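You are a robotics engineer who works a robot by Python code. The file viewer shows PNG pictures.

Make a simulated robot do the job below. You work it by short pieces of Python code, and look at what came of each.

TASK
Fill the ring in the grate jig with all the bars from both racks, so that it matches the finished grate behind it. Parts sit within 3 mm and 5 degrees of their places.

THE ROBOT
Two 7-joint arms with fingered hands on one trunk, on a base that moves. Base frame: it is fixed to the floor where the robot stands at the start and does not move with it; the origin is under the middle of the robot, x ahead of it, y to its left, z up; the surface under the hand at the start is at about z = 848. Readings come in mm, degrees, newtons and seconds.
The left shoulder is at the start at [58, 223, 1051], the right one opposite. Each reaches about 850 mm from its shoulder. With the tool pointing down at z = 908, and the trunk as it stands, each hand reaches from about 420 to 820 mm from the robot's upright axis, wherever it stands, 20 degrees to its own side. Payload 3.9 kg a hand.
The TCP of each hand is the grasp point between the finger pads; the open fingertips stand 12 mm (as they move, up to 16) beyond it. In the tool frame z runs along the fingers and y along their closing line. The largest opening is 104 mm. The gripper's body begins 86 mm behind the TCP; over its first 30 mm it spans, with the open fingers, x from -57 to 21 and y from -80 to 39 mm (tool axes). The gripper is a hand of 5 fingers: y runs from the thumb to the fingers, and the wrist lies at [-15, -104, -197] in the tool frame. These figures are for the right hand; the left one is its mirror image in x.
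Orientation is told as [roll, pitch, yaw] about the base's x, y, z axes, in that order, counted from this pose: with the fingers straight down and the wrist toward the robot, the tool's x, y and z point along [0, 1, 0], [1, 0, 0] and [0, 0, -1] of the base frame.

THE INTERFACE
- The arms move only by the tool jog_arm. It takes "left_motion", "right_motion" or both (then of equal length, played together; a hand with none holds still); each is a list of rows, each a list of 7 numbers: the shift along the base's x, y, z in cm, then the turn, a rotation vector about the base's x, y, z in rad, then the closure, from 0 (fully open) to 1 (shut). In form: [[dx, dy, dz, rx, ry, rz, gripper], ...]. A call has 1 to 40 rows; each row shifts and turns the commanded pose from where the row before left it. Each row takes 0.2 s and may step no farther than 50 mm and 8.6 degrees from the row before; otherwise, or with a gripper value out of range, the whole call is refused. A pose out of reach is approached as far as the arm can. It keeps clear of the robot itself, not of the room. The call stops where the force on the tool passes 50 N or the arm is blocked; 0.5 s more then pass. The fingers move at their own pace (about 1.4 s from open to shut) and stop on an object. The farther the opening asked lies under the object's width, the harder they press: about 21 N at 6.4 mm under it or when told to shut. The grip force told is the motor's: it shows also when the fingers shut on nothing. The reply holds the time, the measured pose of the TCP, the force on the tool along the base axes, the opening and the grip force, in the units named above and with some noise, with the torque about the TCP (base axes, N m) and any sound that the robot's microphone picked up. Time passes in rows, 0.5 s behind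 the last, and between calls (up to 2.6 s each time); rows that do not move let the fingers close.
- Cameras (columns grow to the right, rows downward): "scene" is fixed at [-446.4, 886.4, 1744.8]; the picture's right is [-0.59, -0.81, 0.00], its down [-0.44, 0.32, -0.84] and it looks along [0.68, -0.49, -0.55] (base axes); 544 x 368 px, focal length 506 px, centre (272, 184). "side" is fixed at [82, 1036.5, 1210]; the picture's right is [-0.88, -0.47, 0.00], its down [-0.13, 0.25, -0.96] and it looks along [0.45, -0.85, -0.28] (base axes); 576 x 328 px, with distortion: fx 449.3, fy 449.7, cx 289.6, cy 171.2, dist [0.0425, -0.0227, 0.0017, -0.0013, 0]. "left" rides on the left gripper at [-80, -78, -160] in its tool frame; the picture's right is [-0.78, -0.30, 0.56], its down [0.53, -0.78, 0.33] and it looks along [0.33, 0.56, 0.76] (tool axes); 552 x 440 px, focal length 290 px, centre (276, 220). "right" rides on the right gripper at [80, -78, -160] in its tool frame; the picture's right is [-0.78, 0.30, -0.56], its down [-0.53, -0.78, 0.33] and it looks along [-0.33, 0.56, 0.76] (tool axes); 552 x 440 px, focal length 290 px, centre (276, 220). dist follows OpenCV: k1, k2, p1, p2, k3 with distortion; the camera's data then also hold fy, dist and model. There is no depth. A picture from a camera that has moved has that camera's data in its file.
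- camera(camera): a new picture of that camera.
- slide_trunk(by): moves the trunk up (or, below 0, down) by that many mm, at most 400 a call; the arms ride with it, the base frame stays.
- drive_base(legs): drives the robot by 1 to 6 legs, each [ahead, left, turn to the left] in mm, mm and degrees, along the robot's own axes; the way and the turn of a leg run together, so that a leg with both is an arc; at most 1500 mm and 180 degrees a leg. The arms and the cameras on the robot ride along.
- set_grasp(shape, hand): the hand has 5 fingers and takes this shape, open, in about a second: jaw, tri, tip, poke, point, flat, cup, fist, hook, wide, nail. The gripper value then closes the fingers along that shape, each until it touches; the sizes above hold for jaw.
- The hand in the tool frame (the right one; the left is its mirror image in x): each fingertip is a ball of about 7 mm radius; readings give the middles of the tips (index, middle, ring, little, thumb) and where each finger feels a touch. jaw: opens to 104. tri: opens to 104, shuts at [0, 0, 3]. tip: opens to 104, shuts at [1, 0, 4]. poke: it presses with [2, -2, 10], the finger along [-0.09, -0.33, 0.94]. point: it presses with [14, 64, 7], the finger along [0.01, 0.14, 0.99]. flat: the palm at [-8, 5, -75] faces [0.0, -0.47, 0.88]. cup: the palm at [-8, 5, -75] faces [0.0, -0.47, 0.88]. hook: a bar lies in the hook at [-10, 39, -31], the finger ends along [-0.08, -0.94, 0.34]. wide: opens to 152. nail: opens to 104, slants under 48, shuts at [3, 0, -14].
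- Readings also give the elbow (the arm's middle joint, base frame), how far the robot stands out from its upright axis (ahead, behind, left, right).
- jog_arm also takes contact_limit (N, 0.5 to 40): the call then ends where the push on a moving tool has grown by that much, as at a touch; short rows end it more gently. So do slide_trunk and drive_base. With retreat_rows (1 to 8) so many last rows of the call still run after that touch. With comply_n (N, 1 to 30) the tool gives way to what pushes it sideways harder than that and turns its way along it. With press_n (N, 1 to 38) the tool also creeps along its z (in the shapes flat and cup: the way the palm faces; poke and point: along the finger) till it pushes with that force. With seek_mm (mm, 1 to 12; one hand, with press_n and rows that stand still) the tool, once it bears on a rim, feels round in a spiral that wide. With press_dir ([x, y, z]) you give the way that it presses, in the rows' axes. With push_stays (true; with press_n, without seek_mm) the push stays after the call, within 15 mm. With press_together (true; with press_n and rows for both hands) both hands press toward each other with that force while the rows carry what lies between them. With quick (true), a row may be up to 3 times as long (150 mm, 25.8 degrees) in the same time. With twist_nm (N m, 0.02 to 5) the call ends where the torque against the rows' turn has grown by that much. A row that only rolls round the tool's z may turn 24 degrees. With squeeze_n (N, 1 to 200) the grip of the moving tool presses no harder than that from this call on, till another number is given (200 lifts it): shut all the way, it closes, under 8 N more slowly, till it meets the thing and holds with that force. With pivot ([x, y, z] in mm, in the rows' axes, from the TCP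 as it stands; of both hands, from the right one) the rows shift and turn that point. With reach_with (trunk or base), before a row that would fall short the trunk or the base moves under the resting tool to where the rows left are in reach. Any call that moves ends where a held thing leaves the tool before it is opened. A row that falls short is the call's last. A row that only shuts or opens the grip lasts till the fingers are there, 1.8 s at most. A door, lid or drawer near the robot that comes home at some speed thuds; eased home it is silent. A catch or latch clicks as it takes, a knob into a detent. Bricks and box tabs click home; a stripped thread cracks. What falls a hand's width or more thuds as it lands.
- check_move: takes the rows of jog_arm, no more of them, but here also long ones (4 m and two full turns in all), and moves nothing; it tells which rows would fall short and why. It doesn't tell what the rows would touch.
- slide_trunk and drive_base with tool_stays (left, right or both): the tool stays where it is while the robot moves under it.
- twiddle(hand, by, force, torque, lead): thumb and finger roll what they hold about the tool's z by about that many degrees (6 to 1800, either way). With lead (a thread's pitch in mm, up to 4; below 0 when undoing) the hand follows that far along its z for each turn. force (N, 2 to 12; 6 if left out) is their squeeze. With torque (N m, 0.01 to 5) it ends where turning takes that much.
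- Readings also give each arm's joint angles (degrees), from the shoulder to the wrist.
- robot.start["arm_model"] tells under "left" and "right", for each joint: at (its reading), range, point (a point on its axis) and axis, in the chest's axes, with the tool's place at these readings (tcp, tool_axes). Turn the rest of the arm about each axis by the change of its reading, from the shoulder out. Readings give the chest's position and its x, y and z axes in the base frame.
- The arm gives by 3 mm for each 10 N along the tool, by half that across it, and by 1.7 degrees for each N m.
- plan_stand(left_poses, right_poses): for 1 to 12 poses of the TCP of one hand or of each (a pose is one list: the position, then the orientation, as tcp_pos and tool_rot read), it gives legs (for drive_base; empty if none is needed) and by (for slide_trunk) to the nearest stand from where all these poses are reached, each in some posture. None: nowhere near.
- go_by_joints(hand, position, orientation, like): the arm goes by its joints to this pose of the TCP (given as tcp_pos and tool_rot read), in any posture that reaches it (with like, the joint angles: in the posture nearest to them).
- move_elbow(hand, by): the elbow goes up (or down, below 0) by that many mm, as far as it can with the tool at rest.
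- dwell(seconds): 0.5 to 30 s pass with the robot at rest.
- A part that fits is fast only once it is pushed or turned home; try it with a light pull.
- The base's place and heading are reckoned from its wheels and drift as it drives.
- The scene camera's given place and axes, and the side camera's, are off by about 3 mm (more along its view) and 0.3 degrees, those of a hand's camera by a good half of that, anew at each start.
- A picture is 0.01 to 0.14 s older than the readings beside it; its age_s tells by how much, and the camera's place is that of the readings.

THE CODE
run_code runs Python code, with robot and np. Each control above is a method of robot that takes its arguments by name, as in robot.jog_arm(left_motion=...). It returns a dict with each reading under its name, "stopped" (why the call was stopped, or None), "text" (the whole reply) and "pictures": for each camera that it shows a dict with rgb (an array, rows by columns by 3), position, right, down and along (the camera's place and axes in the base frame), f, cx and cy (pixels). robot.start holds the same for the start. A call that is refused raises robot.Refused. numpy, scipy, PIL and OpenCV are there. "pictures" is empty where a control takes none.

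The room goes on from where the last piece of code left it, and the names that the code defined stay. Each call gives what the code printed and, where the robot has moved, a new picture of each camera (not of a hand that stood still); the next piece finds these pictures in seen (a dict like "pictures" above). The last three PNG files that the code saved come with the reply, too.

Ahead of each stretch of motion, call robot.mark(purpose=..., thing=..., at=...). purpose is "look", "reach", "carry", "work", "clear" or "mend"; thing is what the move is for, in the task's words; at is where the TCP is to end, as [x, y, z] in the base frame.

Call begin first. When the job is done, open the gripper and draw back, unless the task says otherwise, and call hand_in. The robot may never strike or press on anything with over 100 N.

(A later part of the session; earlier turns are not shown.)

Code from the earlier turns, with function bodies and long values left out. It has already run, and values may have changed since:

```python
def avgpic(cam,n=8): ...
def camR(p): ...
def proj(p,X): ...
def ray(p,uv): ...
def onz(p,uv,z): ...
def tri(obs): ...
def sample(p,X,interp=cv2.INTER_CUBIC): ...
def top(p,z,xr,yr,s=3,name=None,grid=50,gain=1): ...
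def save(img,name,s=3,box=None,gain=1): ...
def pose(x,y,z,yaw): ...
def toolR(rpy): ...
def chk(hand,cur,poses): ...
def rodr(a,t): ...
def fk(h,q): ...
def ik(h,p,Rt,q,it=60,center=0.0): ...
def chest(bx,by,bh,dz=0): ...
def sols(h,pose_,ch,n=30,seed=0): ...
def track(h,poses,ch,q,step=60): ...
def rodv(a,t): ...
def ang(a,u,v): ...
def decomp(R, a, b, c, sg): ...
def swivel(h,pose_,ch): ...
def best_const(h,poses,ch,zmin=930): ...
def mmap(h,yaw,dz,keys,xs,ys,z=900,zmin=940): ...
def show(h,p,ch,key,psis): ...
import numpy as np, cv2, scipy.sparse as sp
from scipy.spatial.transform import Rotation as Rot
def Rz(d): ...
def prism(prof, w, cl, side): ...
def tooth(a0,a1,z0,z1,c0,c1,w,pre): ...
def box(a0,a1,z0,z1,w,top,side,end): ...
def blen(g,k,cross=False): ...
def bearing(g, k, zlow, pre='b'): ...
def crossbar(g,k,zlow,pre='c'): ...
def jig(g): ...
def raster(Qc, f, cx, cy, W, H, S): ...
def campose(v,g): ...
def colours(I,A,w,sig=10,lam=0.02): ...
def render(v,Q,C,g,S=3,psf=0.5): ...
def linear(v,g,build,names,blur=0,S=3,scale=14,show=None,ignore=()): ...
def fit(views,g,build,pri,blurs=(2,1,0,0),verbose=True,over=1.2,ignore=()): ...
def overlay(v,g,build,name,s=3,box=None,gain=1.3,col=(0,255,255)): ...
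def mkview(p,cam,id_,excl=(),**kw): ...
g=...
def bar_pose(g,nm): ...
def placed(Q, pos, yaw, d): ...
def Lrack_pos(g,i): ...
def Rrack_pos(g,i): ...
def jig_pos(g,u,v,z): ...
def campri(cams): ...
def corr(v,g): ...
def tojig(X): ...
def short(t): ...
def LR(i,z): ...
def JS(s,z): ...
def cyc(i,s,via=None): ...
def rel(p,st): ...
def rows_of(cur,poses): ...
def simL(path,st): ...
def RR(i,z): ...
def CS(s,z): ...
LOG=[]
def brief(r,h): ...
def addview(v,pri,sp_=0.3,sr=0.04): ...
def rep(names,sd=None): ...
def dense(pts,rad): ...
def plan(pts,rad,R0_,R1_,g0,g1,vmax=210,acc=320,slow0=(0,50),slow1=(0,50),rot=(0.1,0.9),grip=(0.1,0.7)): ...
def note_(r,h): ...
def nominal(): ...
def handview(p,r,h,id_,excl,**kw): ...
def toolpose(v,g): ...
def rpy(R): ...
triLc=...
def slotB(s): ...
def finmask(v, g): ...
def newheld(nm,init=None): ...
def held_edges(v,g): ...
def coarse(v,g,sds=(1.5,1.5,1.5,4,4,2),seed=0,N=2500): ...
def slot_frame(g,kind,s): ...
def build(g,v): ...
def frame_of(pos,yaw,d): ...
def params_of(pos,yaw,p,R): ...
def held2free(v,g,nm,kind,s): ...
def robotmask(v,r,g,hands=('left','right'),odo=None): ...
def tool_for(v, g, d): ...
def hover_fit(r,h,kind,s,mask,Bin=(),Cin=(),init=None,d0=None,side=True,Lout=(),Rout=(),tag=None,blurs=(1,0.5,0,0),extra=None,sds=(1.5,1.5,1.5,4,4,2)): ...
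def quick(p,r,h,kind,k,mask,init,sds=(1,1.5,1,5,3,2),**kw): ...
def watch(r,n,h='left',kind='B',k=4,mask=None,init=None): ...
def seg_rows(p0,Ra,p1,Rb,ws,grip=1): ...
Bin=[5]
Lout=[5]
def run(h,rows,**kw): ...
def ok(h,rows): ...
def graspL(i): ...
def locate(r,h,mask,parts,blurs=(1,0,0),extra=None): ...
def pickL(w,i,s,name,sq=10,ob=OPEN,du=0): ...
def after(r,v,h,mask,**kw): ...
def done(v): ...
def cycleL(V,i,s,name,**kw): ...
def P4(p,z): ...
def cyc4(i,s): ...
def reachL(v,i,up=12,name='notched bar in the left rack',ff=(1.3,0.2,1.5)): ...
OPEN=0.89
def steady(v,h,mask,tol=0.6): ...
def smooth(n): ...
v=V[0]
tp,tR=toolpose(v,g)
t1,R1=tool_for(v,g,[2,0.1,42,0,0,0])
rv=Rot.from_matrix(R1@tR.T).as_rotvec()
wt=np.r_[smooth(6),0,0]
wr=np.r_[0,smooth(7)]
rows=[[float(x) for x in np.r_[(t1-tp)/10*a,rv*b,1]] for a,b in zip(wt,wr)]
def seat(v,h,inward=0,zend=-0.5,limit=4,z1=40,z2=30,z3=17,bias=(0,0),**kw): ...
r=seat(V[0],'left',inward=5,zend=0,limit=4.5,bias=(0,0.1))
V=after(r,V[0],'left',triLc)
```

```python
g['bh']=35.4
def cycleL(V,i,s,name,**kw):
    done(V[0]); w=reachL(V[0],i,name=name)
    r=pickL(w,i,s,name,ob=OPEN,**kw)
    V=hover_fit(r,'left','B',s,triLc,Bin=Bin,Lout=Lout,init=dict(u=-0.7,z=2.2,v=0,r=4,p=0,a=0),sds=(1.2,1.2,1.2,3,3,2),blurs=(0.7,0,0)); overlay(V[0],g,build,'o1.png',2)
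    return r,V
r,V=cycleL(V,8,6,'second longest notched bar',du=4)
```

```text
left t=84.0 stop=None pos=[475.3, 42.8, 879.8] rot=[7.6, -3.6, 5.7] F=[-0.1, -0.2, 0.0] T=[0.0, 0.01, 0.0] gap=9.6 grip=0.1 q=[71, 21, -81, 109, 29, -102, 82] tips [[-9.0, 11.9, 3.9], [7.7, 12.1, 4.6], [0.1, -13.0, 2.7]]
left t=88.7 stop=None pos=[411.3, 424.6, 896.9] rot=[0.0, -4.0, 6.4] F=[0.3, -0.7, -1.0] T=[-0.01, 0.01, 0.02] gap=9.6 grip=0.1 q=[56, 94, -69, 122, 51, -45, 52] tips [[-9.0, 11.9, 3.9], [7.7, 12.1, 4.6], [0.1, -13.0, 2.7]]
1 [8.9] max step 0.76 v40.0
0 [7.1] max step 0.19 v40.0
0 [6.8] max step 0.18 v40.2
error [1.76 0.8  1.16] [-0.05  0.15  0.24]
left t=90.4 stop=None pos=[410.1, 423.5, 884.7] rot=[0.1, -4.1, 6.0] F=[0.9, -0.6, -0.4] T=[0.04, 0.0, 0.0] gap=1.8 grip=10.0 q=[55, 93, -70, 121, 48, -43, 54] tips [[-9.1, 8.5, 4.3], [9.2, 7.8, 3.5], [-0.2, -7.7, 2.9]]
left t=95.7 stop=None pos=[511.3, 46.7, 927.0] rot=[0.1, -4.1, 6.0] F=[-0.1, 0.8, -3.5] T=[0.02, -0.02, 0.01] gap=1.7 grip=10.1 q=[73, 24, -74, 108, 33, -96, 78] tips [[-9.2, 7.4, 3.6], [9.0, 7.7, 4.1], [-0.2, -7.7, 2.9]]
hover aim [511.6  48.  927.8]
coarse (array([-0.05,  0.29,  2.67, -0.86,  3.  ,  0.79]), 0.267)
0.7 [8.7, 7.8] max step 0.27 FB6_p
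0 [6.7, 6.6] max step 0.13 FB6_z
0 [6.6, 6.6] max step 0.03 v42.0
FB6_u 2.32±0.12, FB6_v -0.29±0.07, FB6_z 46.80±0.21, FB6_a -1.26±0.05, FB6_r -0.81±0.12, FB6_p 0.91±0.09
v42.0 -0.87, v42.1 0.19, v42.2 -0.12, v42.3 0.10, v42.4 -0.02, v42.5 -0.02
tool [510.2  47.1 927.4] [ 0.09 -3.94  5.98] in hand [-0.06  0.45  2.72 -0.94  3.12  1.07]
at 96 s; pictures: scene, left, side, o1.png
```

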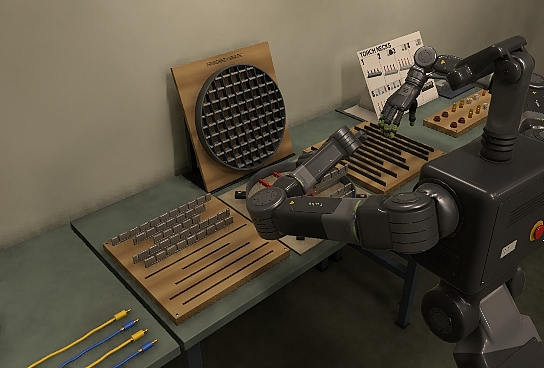

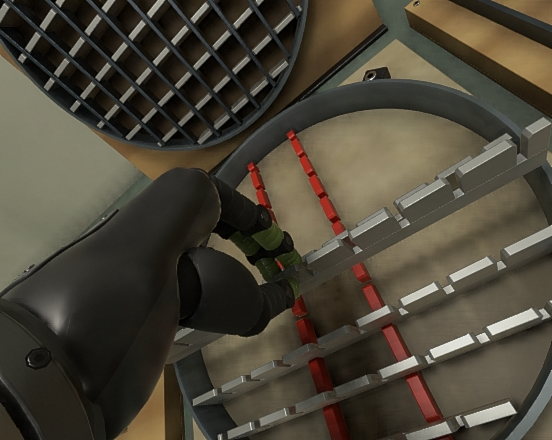

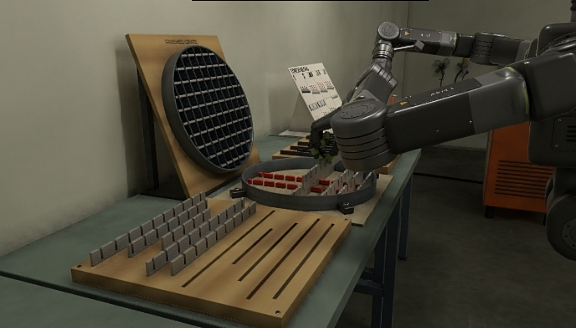

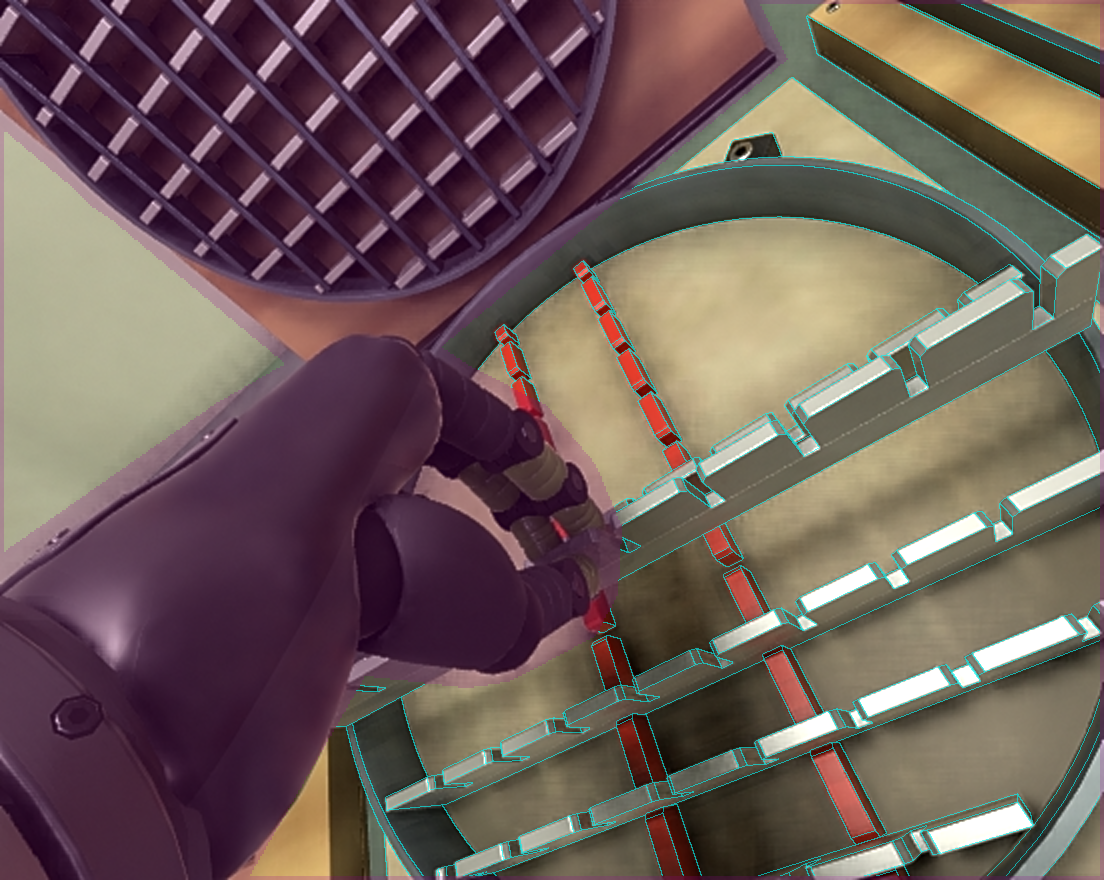

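```python
r=seat(V[0],'left',inward=3,zend=0.3,limit=5,bias=(0,0.1))
V=after(r,V[0],'left',triLc); overlay(V[0],g,build,'o1.png',2)
tp,tR=toolpose(V[0],g); cur=list(r['left_tcp_pos'])+list(r['left_tool_rot'])
print(short(chk('left',cur,[P4(tp,930)]+cyc4(0,4)+cyc4(3,3)+cyc4(2,0)[:-1])))
```

```text
left t=98.4 stop=None pos=[509.3, 47.6, 881.3] rot=[0.9, -3.2, 7.4] F=[-0.6, -0.4, -4.1] T=[0.04, 0.03, -0.01] gap=1.2 grip=9.7 q=[69, 23, -77, 105, 29, -94, 80] tips [[-9.2, 7.4, 3.6], [9.0, 7.7, 4.1], [-0.2, -7.7, 2.9]]
aim [507.8  47.2 880.9] [ 1.  -3.1  7.2] elbow [308.3, 336.6, 1040.6]
coarse (array([ 0.02,  0.42,  2.39, -0.96,  4.63,  0.95]), 0.265)
0.5 [8.3, 7.5] max step 1.13 FB6_r
0 [6.7, 6.6] max step 0.17 FB6_r
0 [6.6, 6.6] max step 0.17 FB6_r
FB6_u 0.99±0.15, FB6_v 0.50±0.07, FB6_z 0.03±0.26, FB6_a 0.25±0.06, FB6_r 2.43±0.21, FB6_p 0.16±0.11
v43.0 0.39, v43.1 0.22, v43.2 -0.09, v43.3 0.15, v43.4 -0.00, v43.5 0.07
tool [508.7  47.7 880.9] [ 0.92 -3.08  7.5 ] in hand [ 0.04  0.49  2.45 -1.01  5.49  1.14]
every row is in reach
at 98 s; pictures: scene, left, side, o1.png
```

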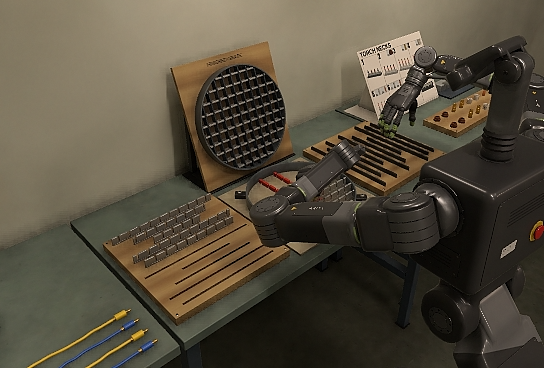

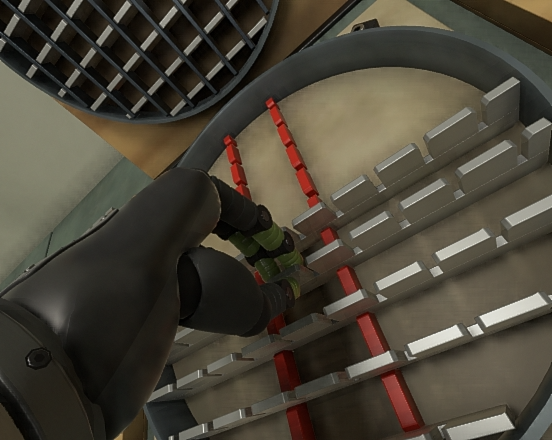

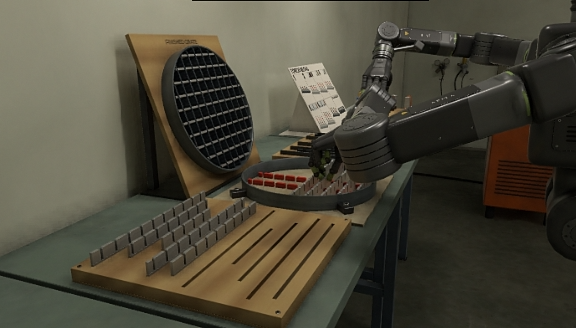

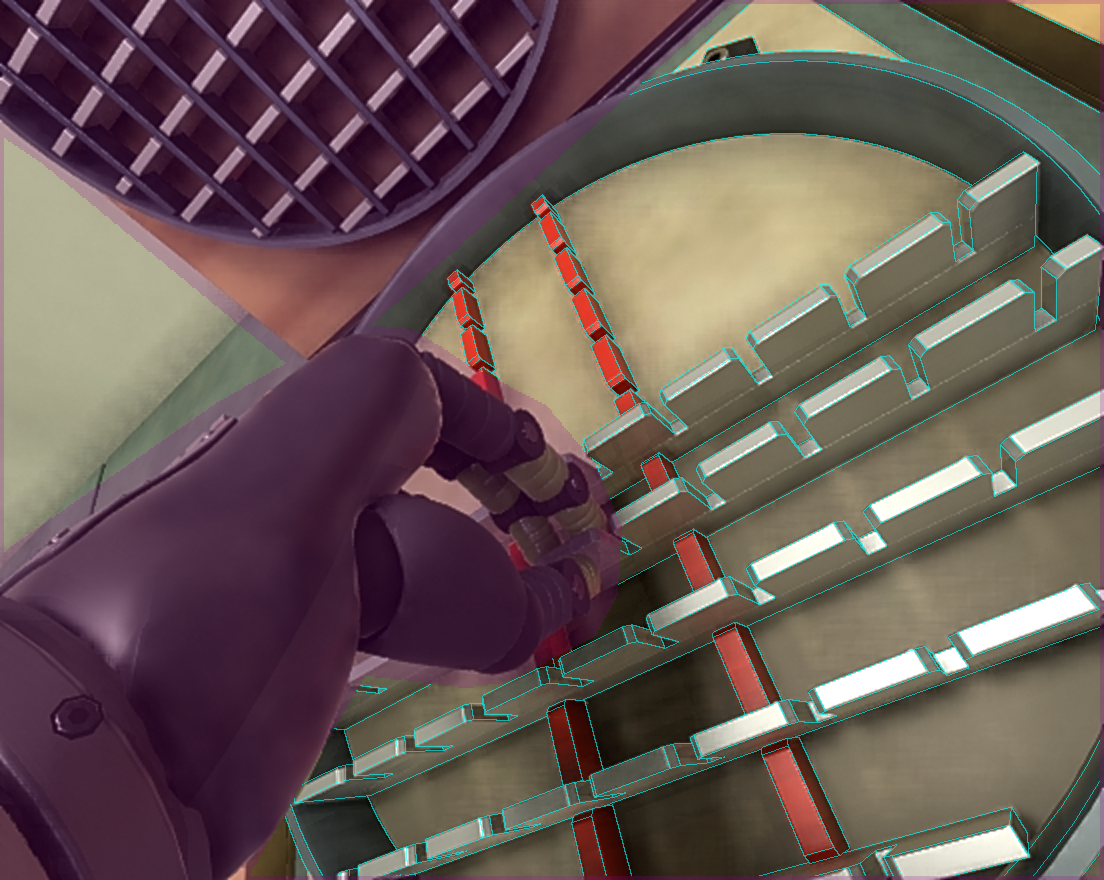

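```python
reachL.__defaults__=(12,'notched bar in the left rack',(0.5,-0.6,0.4))
r,V=cycleL(V,0,4,'second long notched bar',du=-2)
```

```text
left t=99.6 stop=None pos=[509.2, 47.9, 881.6] rot=[0.9, -3.3, 7.4] F=[-1.9, -0.3, 1.1] T=[0.02, -0.04, 0.0] gap=9.6 grip=0.0 q=[69, 24, -77, 105, 29, -94, 80] tips [[-9.1, 11.6, 3.5], [8.9, 11.0, 3.4], [1.2, -12.9, 3.8]]
left t=104.5 stop=None pos=[681.7, 452.5, 897.2] rot=[0.2, -4.1, 5.8] F=[-1.2, -0.4, -0.3] T=[0.01, 0.03, -0.01] gap=10.9 grip=0.1 q=[74, 46, -63, 50, 65, -51, 10] tips [[-8.7, 13.0, 4.7], [8.5, 12.5, 4.3], [0.1, -12.5, 2.7]]
1 [10.4] max step 2.01 v45.1
0 [6.9] max step 0.66 v45.1
0 [5.9] max step 0.43 v45.1
error [ 0.28 -1.45  0.41] [ 0.09 -0.16 -0.36]
left t=106.3 stop=None pos=[681.6, 454.0, 885.5] rot=[0.2, -4.0, 6.3] F=[0.0, -0.8, 0.4] T=[0.02, -0.01, -0.01] gap=2.1 grip=9.6 q=[73, 45, -63, 49, 65, -49, 9] tips [[-9.0, 7.5, 4.6], [8.9, 7.7, 4.1], [0.3, -9.5, 3.2]]
left t=111.6 stop=None pos=[571.6, 55.2, 928.7] rot=[0.2, -4.0, 6.2] F=[-0.5, 0.4, -3.1] T=[-0.02, -0.03, 0.02] gap=1.5 grip=9.5 q=[76, 22, -75, 94, 36, -88, 72] tips [[-9.0, 7.5, 4.6], [8.9, 7.7, 4.1], [-0.2, -8.2, 3.2]]
hover aim [569.2  54.3 927.8]
coarse (array([ 0.11, -1.07,  2.67, -1.22,  3.21, -0.82]), 0.276)
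0.7 [8.3, 8.0] max step 0.48 FB4_z
0 [6.4, 6.7] max step 0.25 FB4_r
0 [6.4, 6.7] max step 0.11 FB4_r
FB4_u 0.01±0.12, FB4_v -1.11±0.07, FB4_z 47.51±0.19, FB4_a -1.03±0.06, FB4_r -0.70±0.10, FB4_p -0.74±0.09
v47.0 0.08, v47.1 -0.98, v47.2 0.28, v47.3 0.20, v47.4 -0.15, v47.5 0.09
tool [571.4  54.6 928.3] [ 0.1  -3.76  6.38] in hand [-0.01 -1.21  2.52 -1.21  3.05 -0.56]
at 112 s; pictures: scene, left, side, o1.png
```

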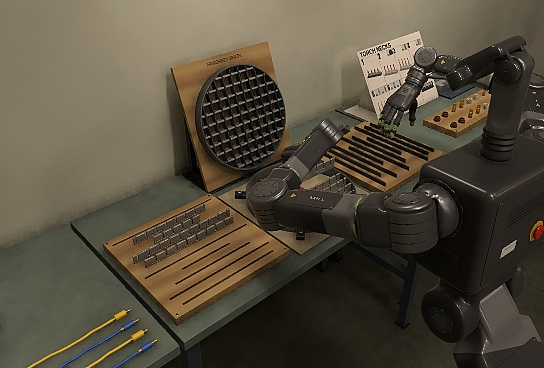

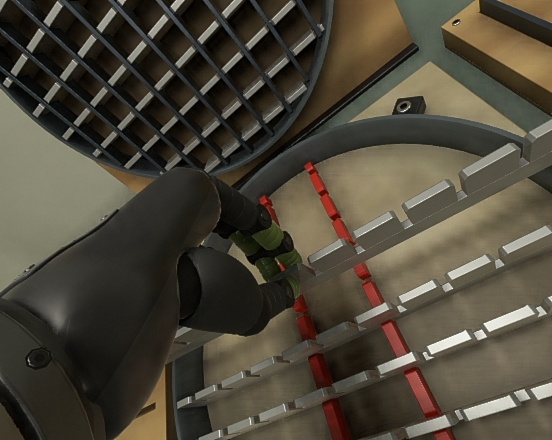

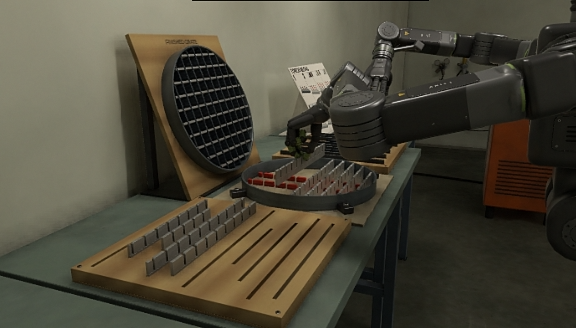

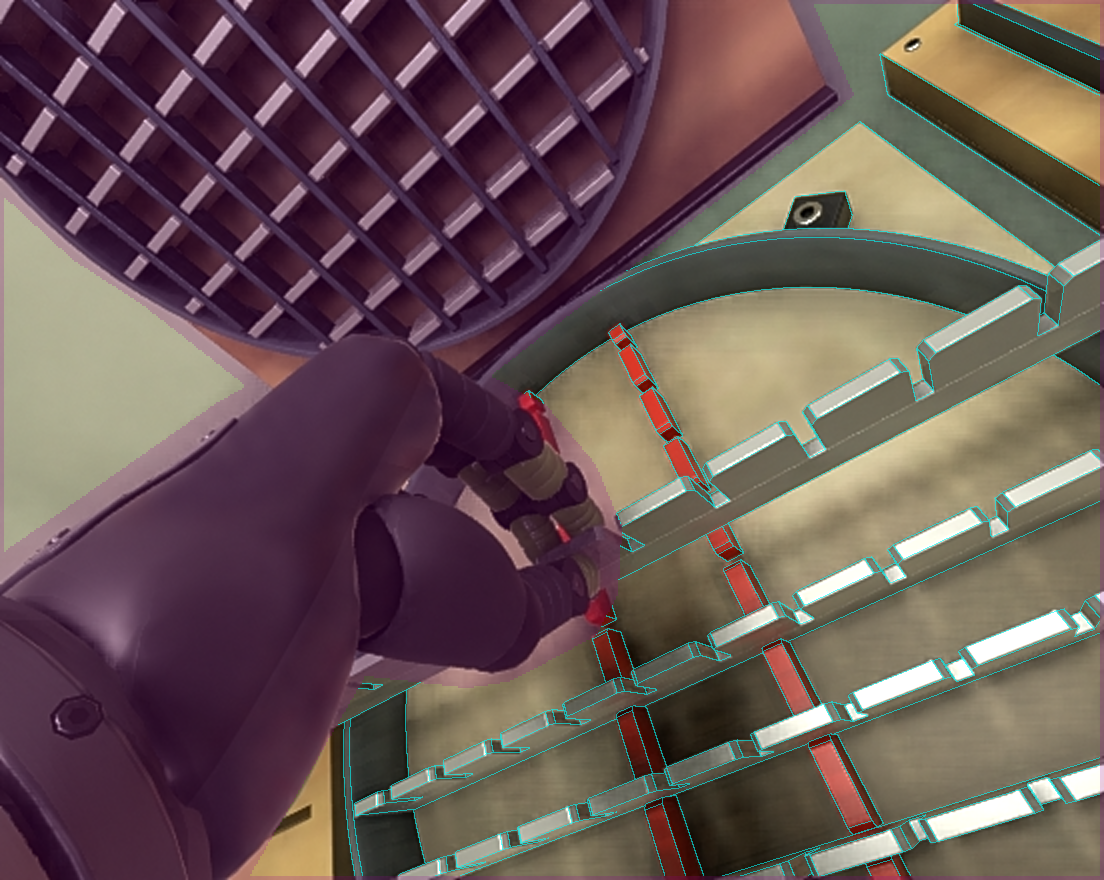

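```python
def seated(v,zmax=1.8):
    d=bar_pose(g,v['free'][0]); good=abs(d[0])<2 and abs(d[1])<1.3 and d[2]<zmax and abs(d[3])<1 and abs(d[5])<0.7
    print('SEATED' if good else 'NOT SEATED',np.round(d,2)); return good
r=seat(V[0],'left',inward=0,zend=-0.3,limit=5,bias=(0,0.1))
V=after(r,V[0],'left',triLc); overlay(V[0],g,build,'o0.png',2)
if seated(V[0]): r,V=cycleL(V,3,3,'second longest notched bar',du=-4)
```

```text
left t=114.1 stop=stopped in row 10 (left hand): the force on the tool changed by as much as was asked; the commanded pose now lies on the row's line, as far along as the tool got pos=[571.3, 56.3, 897.2] rot=[-0.8, -3.5, 7.3] F=[0.4, -1.9, -0.1] T=[-0.01, 0.0, 0.04] gap=0.5 grip=9.8 q=[73, 22, -75, 94, 33, -85, 74] tips [[-9.0, 7.5, 4.6], [9.6, 7.0, 4.1], [0.6, -7.1, 2.9]]
aim [571.2  55.8 880.4] [-0.6 -3.   7.5] elbow [319.2, 330.9, 1055.4]
coarse (array([ 0.23, -1.47,  1.27, -0.56,  3.85, -6.16]), 0.228)
0.5 [7.9, 7.6] max step 1.07 FB4_r
0 [6.5, 6.7] max step 0.48 FB4_r
0 [6.5, 6.7] max step 0.23 FB4_r
FB4_u -0.96±0.18, FB4_v 0.17±0.09, FB4_z 16.72±0.32, FB4_a 1.22±0.08, FB4_r 0.04±0.23, FB4_p -5.88±0.15
v48.0 -0.98, v48.1 -0.77, v48.2 -0.31, v48.3 0.16, v48.4 -0.06, v48.5 -0.04
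tool [570.3  56.3 898.1] [-0.75 -3.36  7.34] in hand [-0.18 -1.74  1.86 -0.23  3.42 -6.63]
NOT SEATED [-0.96  0.17 16.72  1.22  0.04 -5.88]
at 114 s; pictures: scene, left, side, o0.png
```

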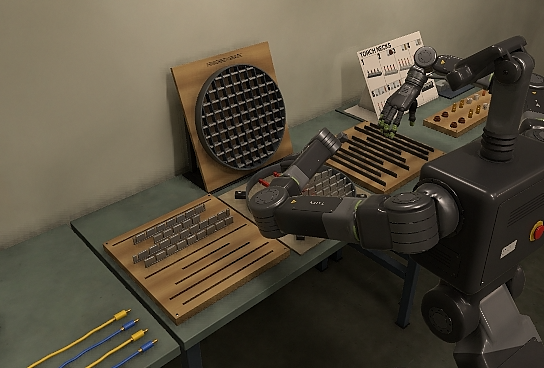

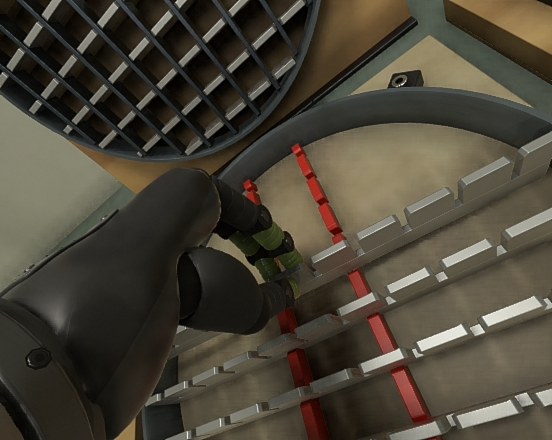

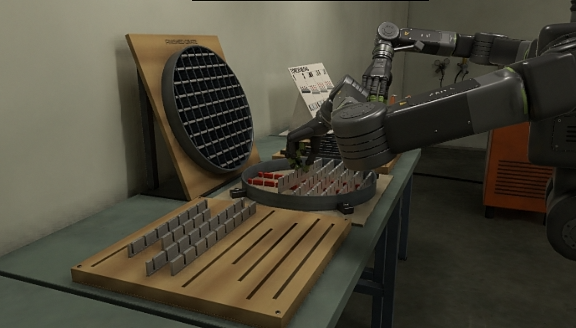

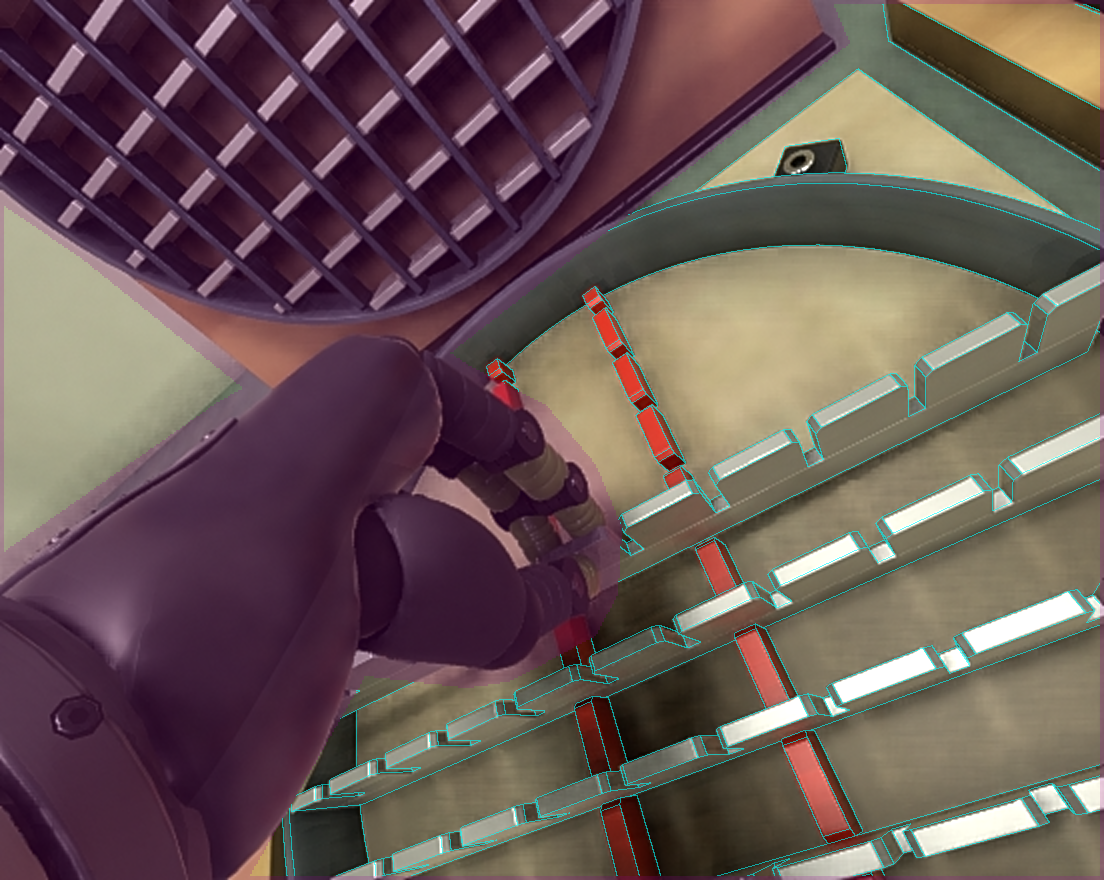

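```python
v=V[0]; tp,tR=toolpose(v,g); t1=tp+Rz(g['ja'])@[0.9,-1.9,0.5]; t2=np.array([571.2,55.6,880.4])
rows=seg_rows(tp,tR,t1,tR,(0.6,0.4,0))+seg_rows(t1,tR,t2,tR,[0.2]*5)
robot.mark(purpose='mend',thing='second long notched bar',at=t2.tolist())
r=run('left',rows,contact_limit=4)
v['inhand'][5]=-1.5
V=hover_fit(r,'left','B',4,triLc,Bin=Bin,Lout=Lout,init=dict(zip('uvzarp',v['inhand'])),sds=(1,1,1,2,2,3),blurs=(0.5,0,0)); overlay(V[0],g,build,'o0.png',2); seated(V[0])
```

```text
left t=116.6 stop=stopped in row 8 (left hand): the force on the tool changed by as much as was asked; the commanded pose now lies on the row's line, as far along as the tool got pos=[572.9, 54.7, 883.1] rot=[-0.8, -3.5, 7.3] F=[-0.2, 0.0, -3.1] T=[0.02, 0.0, -0.05] gap=0.0 grip=10.1 q=[71, 22, -76, 92, 32, -84, 74] tips [[-9.0, 7.5, 4.6], [9.2, 8.4, 3.9], [0.6, -7.1, 2.9]]
coarse (array([-0.11, -1.17,  1.77, -1.2 ,  4.05, -1.02]), 0.257)
0.5 [7.7, 7.5] max step 1.08 FB4_r
0 [6.4, 6.7] max step 0.55 FB4_r
0 [6.3, 6.7] max step 0.28 FB4_r
FB4_u 0.61±0.16, FB4_v -0.03±0.07, FB4_z -0.04±0.29, FB4_a -0.11±0.08, FB4_r 1.12±0.21, FB4_p 0.23±0.14
v49.0 -0.31, v49.1 -0.26, v49.2 0.74, v49.3 0.32, v49.4 -0.10, v49.5 0.16
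tool [571.8  55.4 881.7] [-0.82 -3.23  7.5 ] in hand [-0.   -0.9   1.49 -1.36  4.37 -0.51]
SEATED [ 0.61 -0.03 -0.04 -0.11  1.12  0.23]
at 117 s; pictures: scene, left, side, o0.png
```

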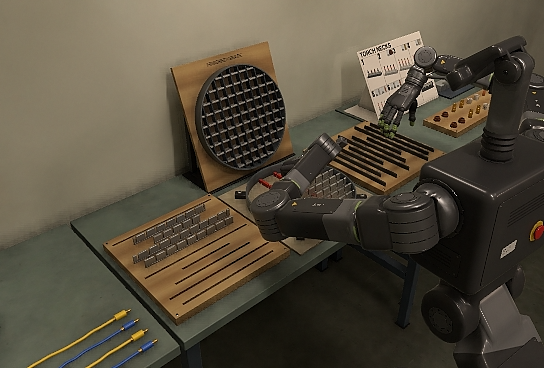

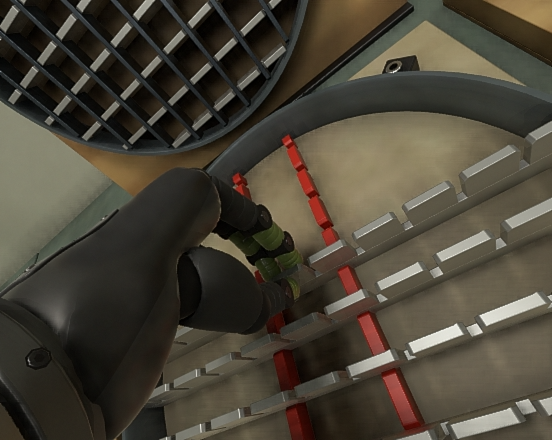

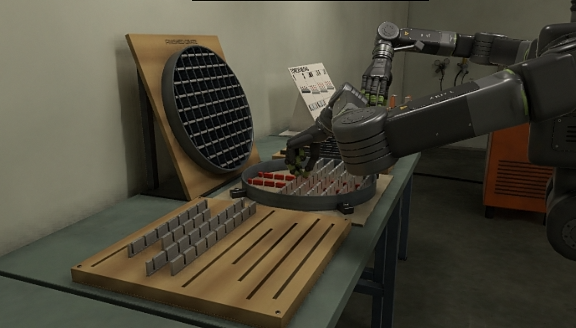

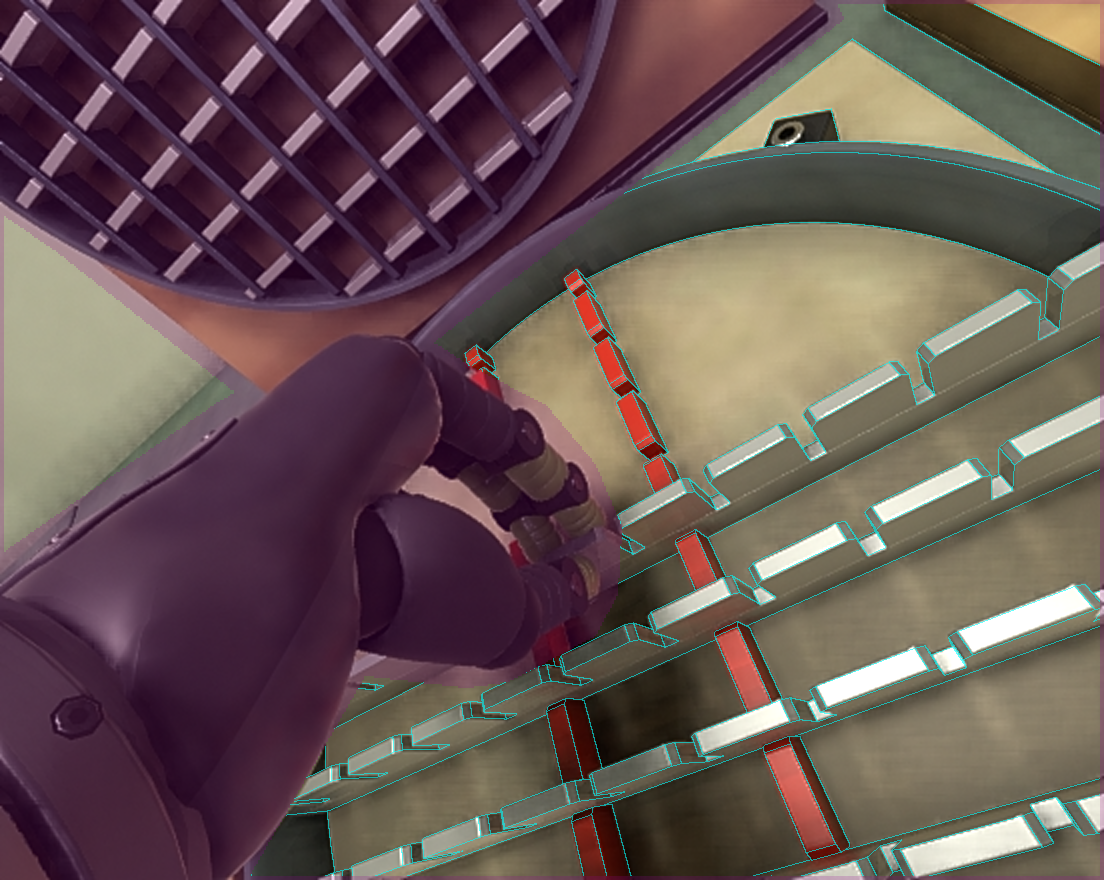

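```python
r,V=cycleL(V,3,3,'second longest notched bar',du=-7)
```

```text
left t=118.1 stop=None pos=[570.0, 55.5, 882.1] rot=[-0.8, -3.5, 7.3] F=[0.3, 0.7, -0.3] T=[0.01, 0.0, 0.02] gap=10.4 grip=0.1 q=[71, 22, -76, 93, 31, -84, 74] tips [[-8.6, 12.9, 4.0], [9.3, 12.3, 4.2], [-0.1, -13.4, 3.5]]
left t=122.7 stop=None pos=[578.9, 442.9, 897.3] rot=[0.1, -4.0, 6.2] F=[0.4, 1.0, 0.1] T=[0.0, -0.01, -0.01] gap=10.4 grip=0.0 q=[66, 66, -66, 85, 60, -52, 30] tips [[-8.6, 12.9, 4.0], [9.3, 12.3, 4.2], [-0.1, -13.4, 3.5]]
1 [8.3] max step 0.69 v51.1
0 [6.5] max step 0.35 v51.1
0 [6.4] max step 0.18 v51.0
error [-0.05  0.37  0.02] [ 0.03 -0.16 -0.05]
left t=124.4 stop=None pos=[578.7, 441.8, 885.8] rot=[0.1, -3.9, 6.2] F=[0.9, -0.9, 0.3] T=[-0.01, 0.0, -0.01] gap=0.0 grip=9.8 q=[65, 65, -66, 85, 59, -51, 31] tips [[-8.5, 7.4, 4.2], [9.2, 8.0, 4.6], [0.2, -8.5, 2.6]]
left t=129.2 stop=None pos=[596.3, 55.9, 928.8] rot=[0.2, -4.0, 6.2] F=[0.4, 0.4, -3.8] T=[0.03, -0.03, -0.04] gap=0.0 grip=10.0 q=[77, 21, -74, 89, 36, -85, 69] tips [[-9.1, 6.9, 3.9], [7.9, 7.7, 4.1], [0.2, -8.5, 2.6]]
hover aim [596.1  57.2 927.8]
coarse (array([-0.24,  0.35,  2.02, -1.25,  2.76,  0.1 ]), 0.276)
0.7 [7.8, 8.2] max step 0.90 FB3_z
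0 [6.2, 6.9] max step 0.24 v53.0
0 [6.2, 6.9] max step 0.10 v53.0
FB3_u -7.60±0.13, FB3_v -0.29±0.06, FB3_z 45.87±0.20, FB3_a -1.32±0.05, FB3_r -0.92±0.12, FB3_p 0.48±0.09
v53.0 -1.42, v53.1 -0.90, v53.2 0.20, v53.3 0.25, v53.4 -0.24, v53.5 0.03
tool [595.6  56.5 928. ] [ 0.06 -3.7   6.32] in hand [-0.02  0.32  1.18 -1.37  2.78  0.62]
at 129 s; pictures: scene, left, side, o1.png
```

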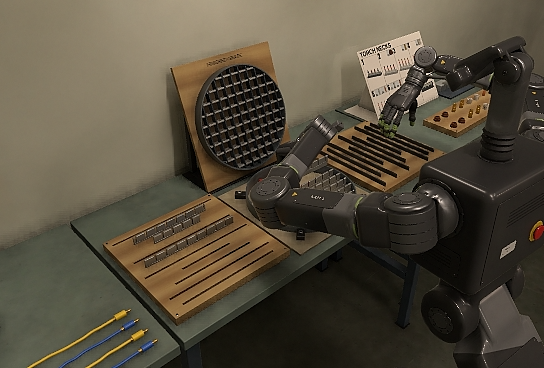

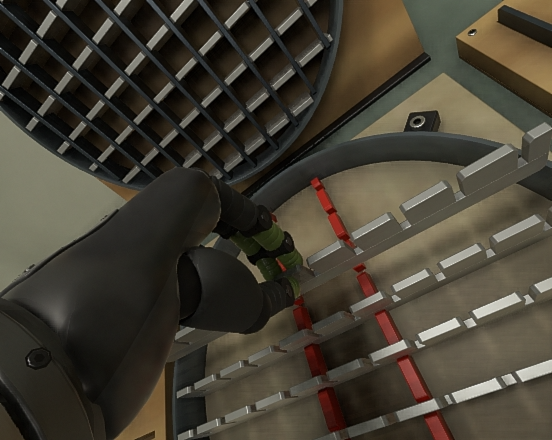

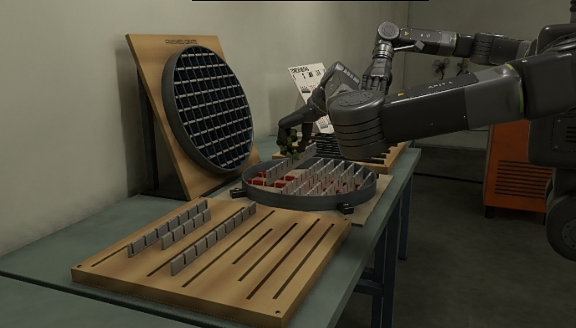

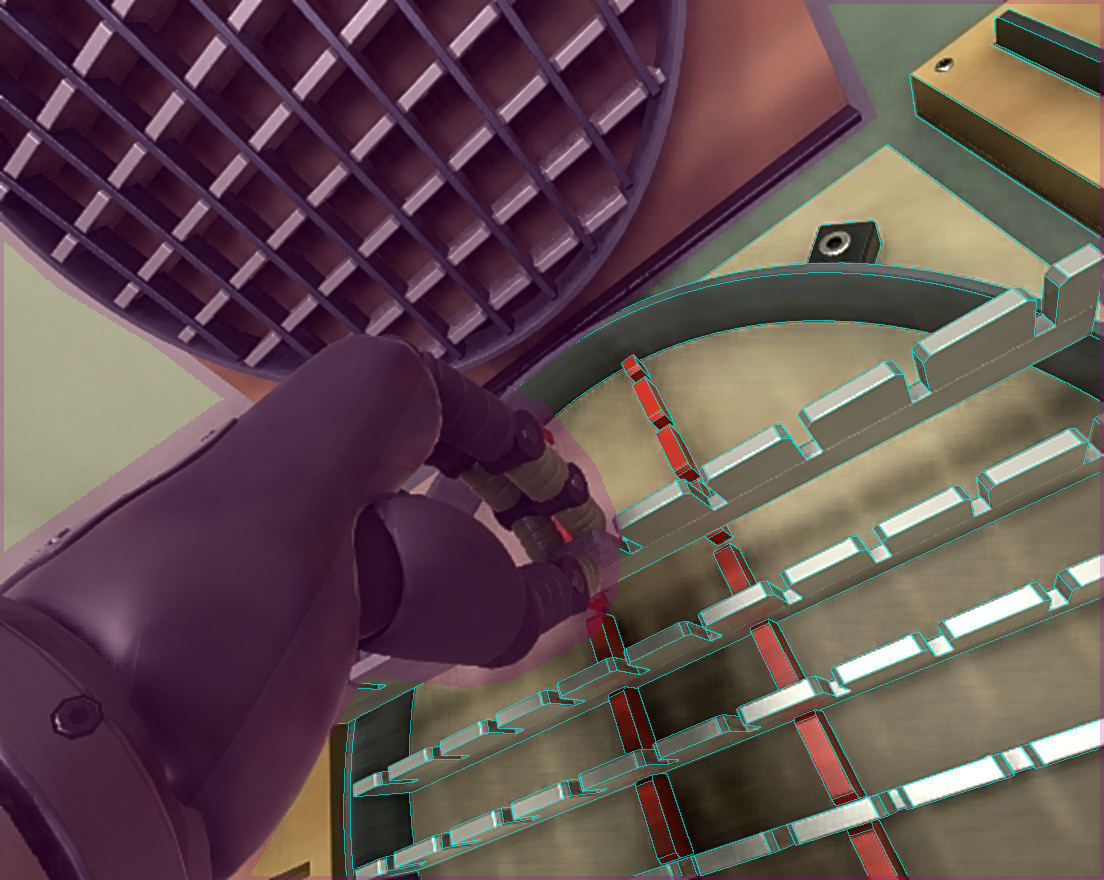

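```python
r=seat(V[0],'left',inward=-7,zend=-0.3,limit=5,bias=(0,0))
V=after(r,V[0],'left',triLc); overlay(V[0],g,build,'o0.png',2)
if seated(V[0]): r,V=cycleL(V,4,2,'middle-length notched bar',du=-6)
```

```text
left t=132.0 stop=None pos=[604.0, 57.8, 883.0] rot=[0.7, -3.2, 7.3] F=[0.2, 0.5, -4.0] T=[-0.03, 0.02, 0.0] gap=0.0 grip=10.4 q=[73, 19, -75, 84, 32, -81, 70] tips [[-9.0, 7.3, 5.0], [7.9, 7.7, 4.1], [0.2, -8.5, 2.6]]
aim [603.1  57.7 881.8] [ 0.6 -2.8  7.6] elbow [325.7, 308.6, 1054.2]
coarse (array([-0.06,  0.45,  1.09, -0.82,  3.68,  0.42]), 0.26)
0.5 [7.4, 7.7] max step 0.94 FB3_r
0 [6.3, 6.8] max step 0.57 FB3_r
0 [6.2, 6.8] max step 0.07 v54.0
FB3_u 0.94±0.14, FB3_v -0.07±0.07, FB3_z 0.24±0.24, FB3_a 0.30±0.06, FB3_r 1.18±0.20, FB3_p 0.22±0.10
v54.0 -0.71, v54.1 -0.88, v54.2 0.01, v54.3 0.22, v54.4 -0.23, v54.5 0.14
tool [604.   57.5 882.8] [ 0.45 -2.9   7.44] in hand [ 0.07  0.5   0.75 -0.89  4.07  0.72]
SEATED [ 0.94 -0.07  0.24  0.3   1.18  0.22]
left t=133.5 stop=None pos=[603.6, 57.7, 882.6] rot=[0.6, -3.2, 7.3] F=[-0.3, 0.5, 0.2] T=[-0.03, 0.01, -0.02] gap=11.1 grip=0.1 q=[73, 19, -76, 84, 33, -80, 70] tips [[-9.4, 13.7, 3.8], [9.4, 13.5, 3.4], [-0.6, -14.5, 2.5]]
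left t=138.1 stop=None pos=[545.4, 438.6, 896.0] rot=[-0.1, -4.2, 6.3] F=[0.0, -0.2, 0.6] T=[0.0, -0.01, -0.02] gap=11.1 grip=0.1 q=[66, 72, -68, 94, 59, -51, 36] tips [[-9.4, 13.7, 3.8], [9.4, 13.5, 3.4], [-0.6, -14.5, 2.5]]
1 [12.1] max step 0.76 v56.2
0 [7.5] max step 0.61 v56.0
0 [7.5] max step 0.24 v56.1
error [-1.19  0.04 -0.39] [-0.1  -0.05  0.07]
left t=140.3 stop=None pos=[545.9, 437.9, 885.8] rot=[-0.1, -4.1, 6.3] F=[0.2, 0.3, 0.2] T=[0.02, 0.0, -0.02] gap=3.9 grip=10.0 q=[64, 71, -68, 93, 58, -50, 36] tips [[-8.9, 7.6, 5.0], [9.3, 8.2, 3.2], [-0.1, -7.8, 2.3]]
left t=145.1 stop=None pos=[631.2, 60.3, 927.8] rot=[0.0, -4.2, 6.3] F=[0.1, -0.2, -4.5] T=[0.01, -0.01, 0.02] gap=3.6 grip=10.0 q=[78, 18, -74, 79, 37, -80, 65] tips [[-8.9, 7.6, 5.0], [9.3, 8.2, 3.2], [-0.1, -7.8, 2.3]]
hover aim [628.9  60.8 927.8]
coarse (array([0.19, 1.68, 1.9 , 0.11, 3.6 , 0.96]), 0.27)
0.7 [8.3, 8.2] max step 0.37 FB2_z
0 [6.4, 7.0] max step 0.22 v58.1
0 [6.4, 7.0] max step 0.08 v58.1
FB2_u -3.58±0.13, FB2_v 0.26±0.07, FB2_z 45.39±0.22, FB2_a 0.24±0.06, FB2_r -0.15±0.14, FB2_p 1.09±0.11
v58.0 0.45, v58.1 -1.15, v58.2 0.21, v58.3 0.20, v58.4 -0.05, v58.5 0.06
tool [631.3  59.5 927.1] [ 0.04 -3.95  6.4 ] in hand [0.28 1.84 1.52 0.15 3.8  1.12]
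at 145 s; pictures: scene, left, side, o0.png, o1.png
```

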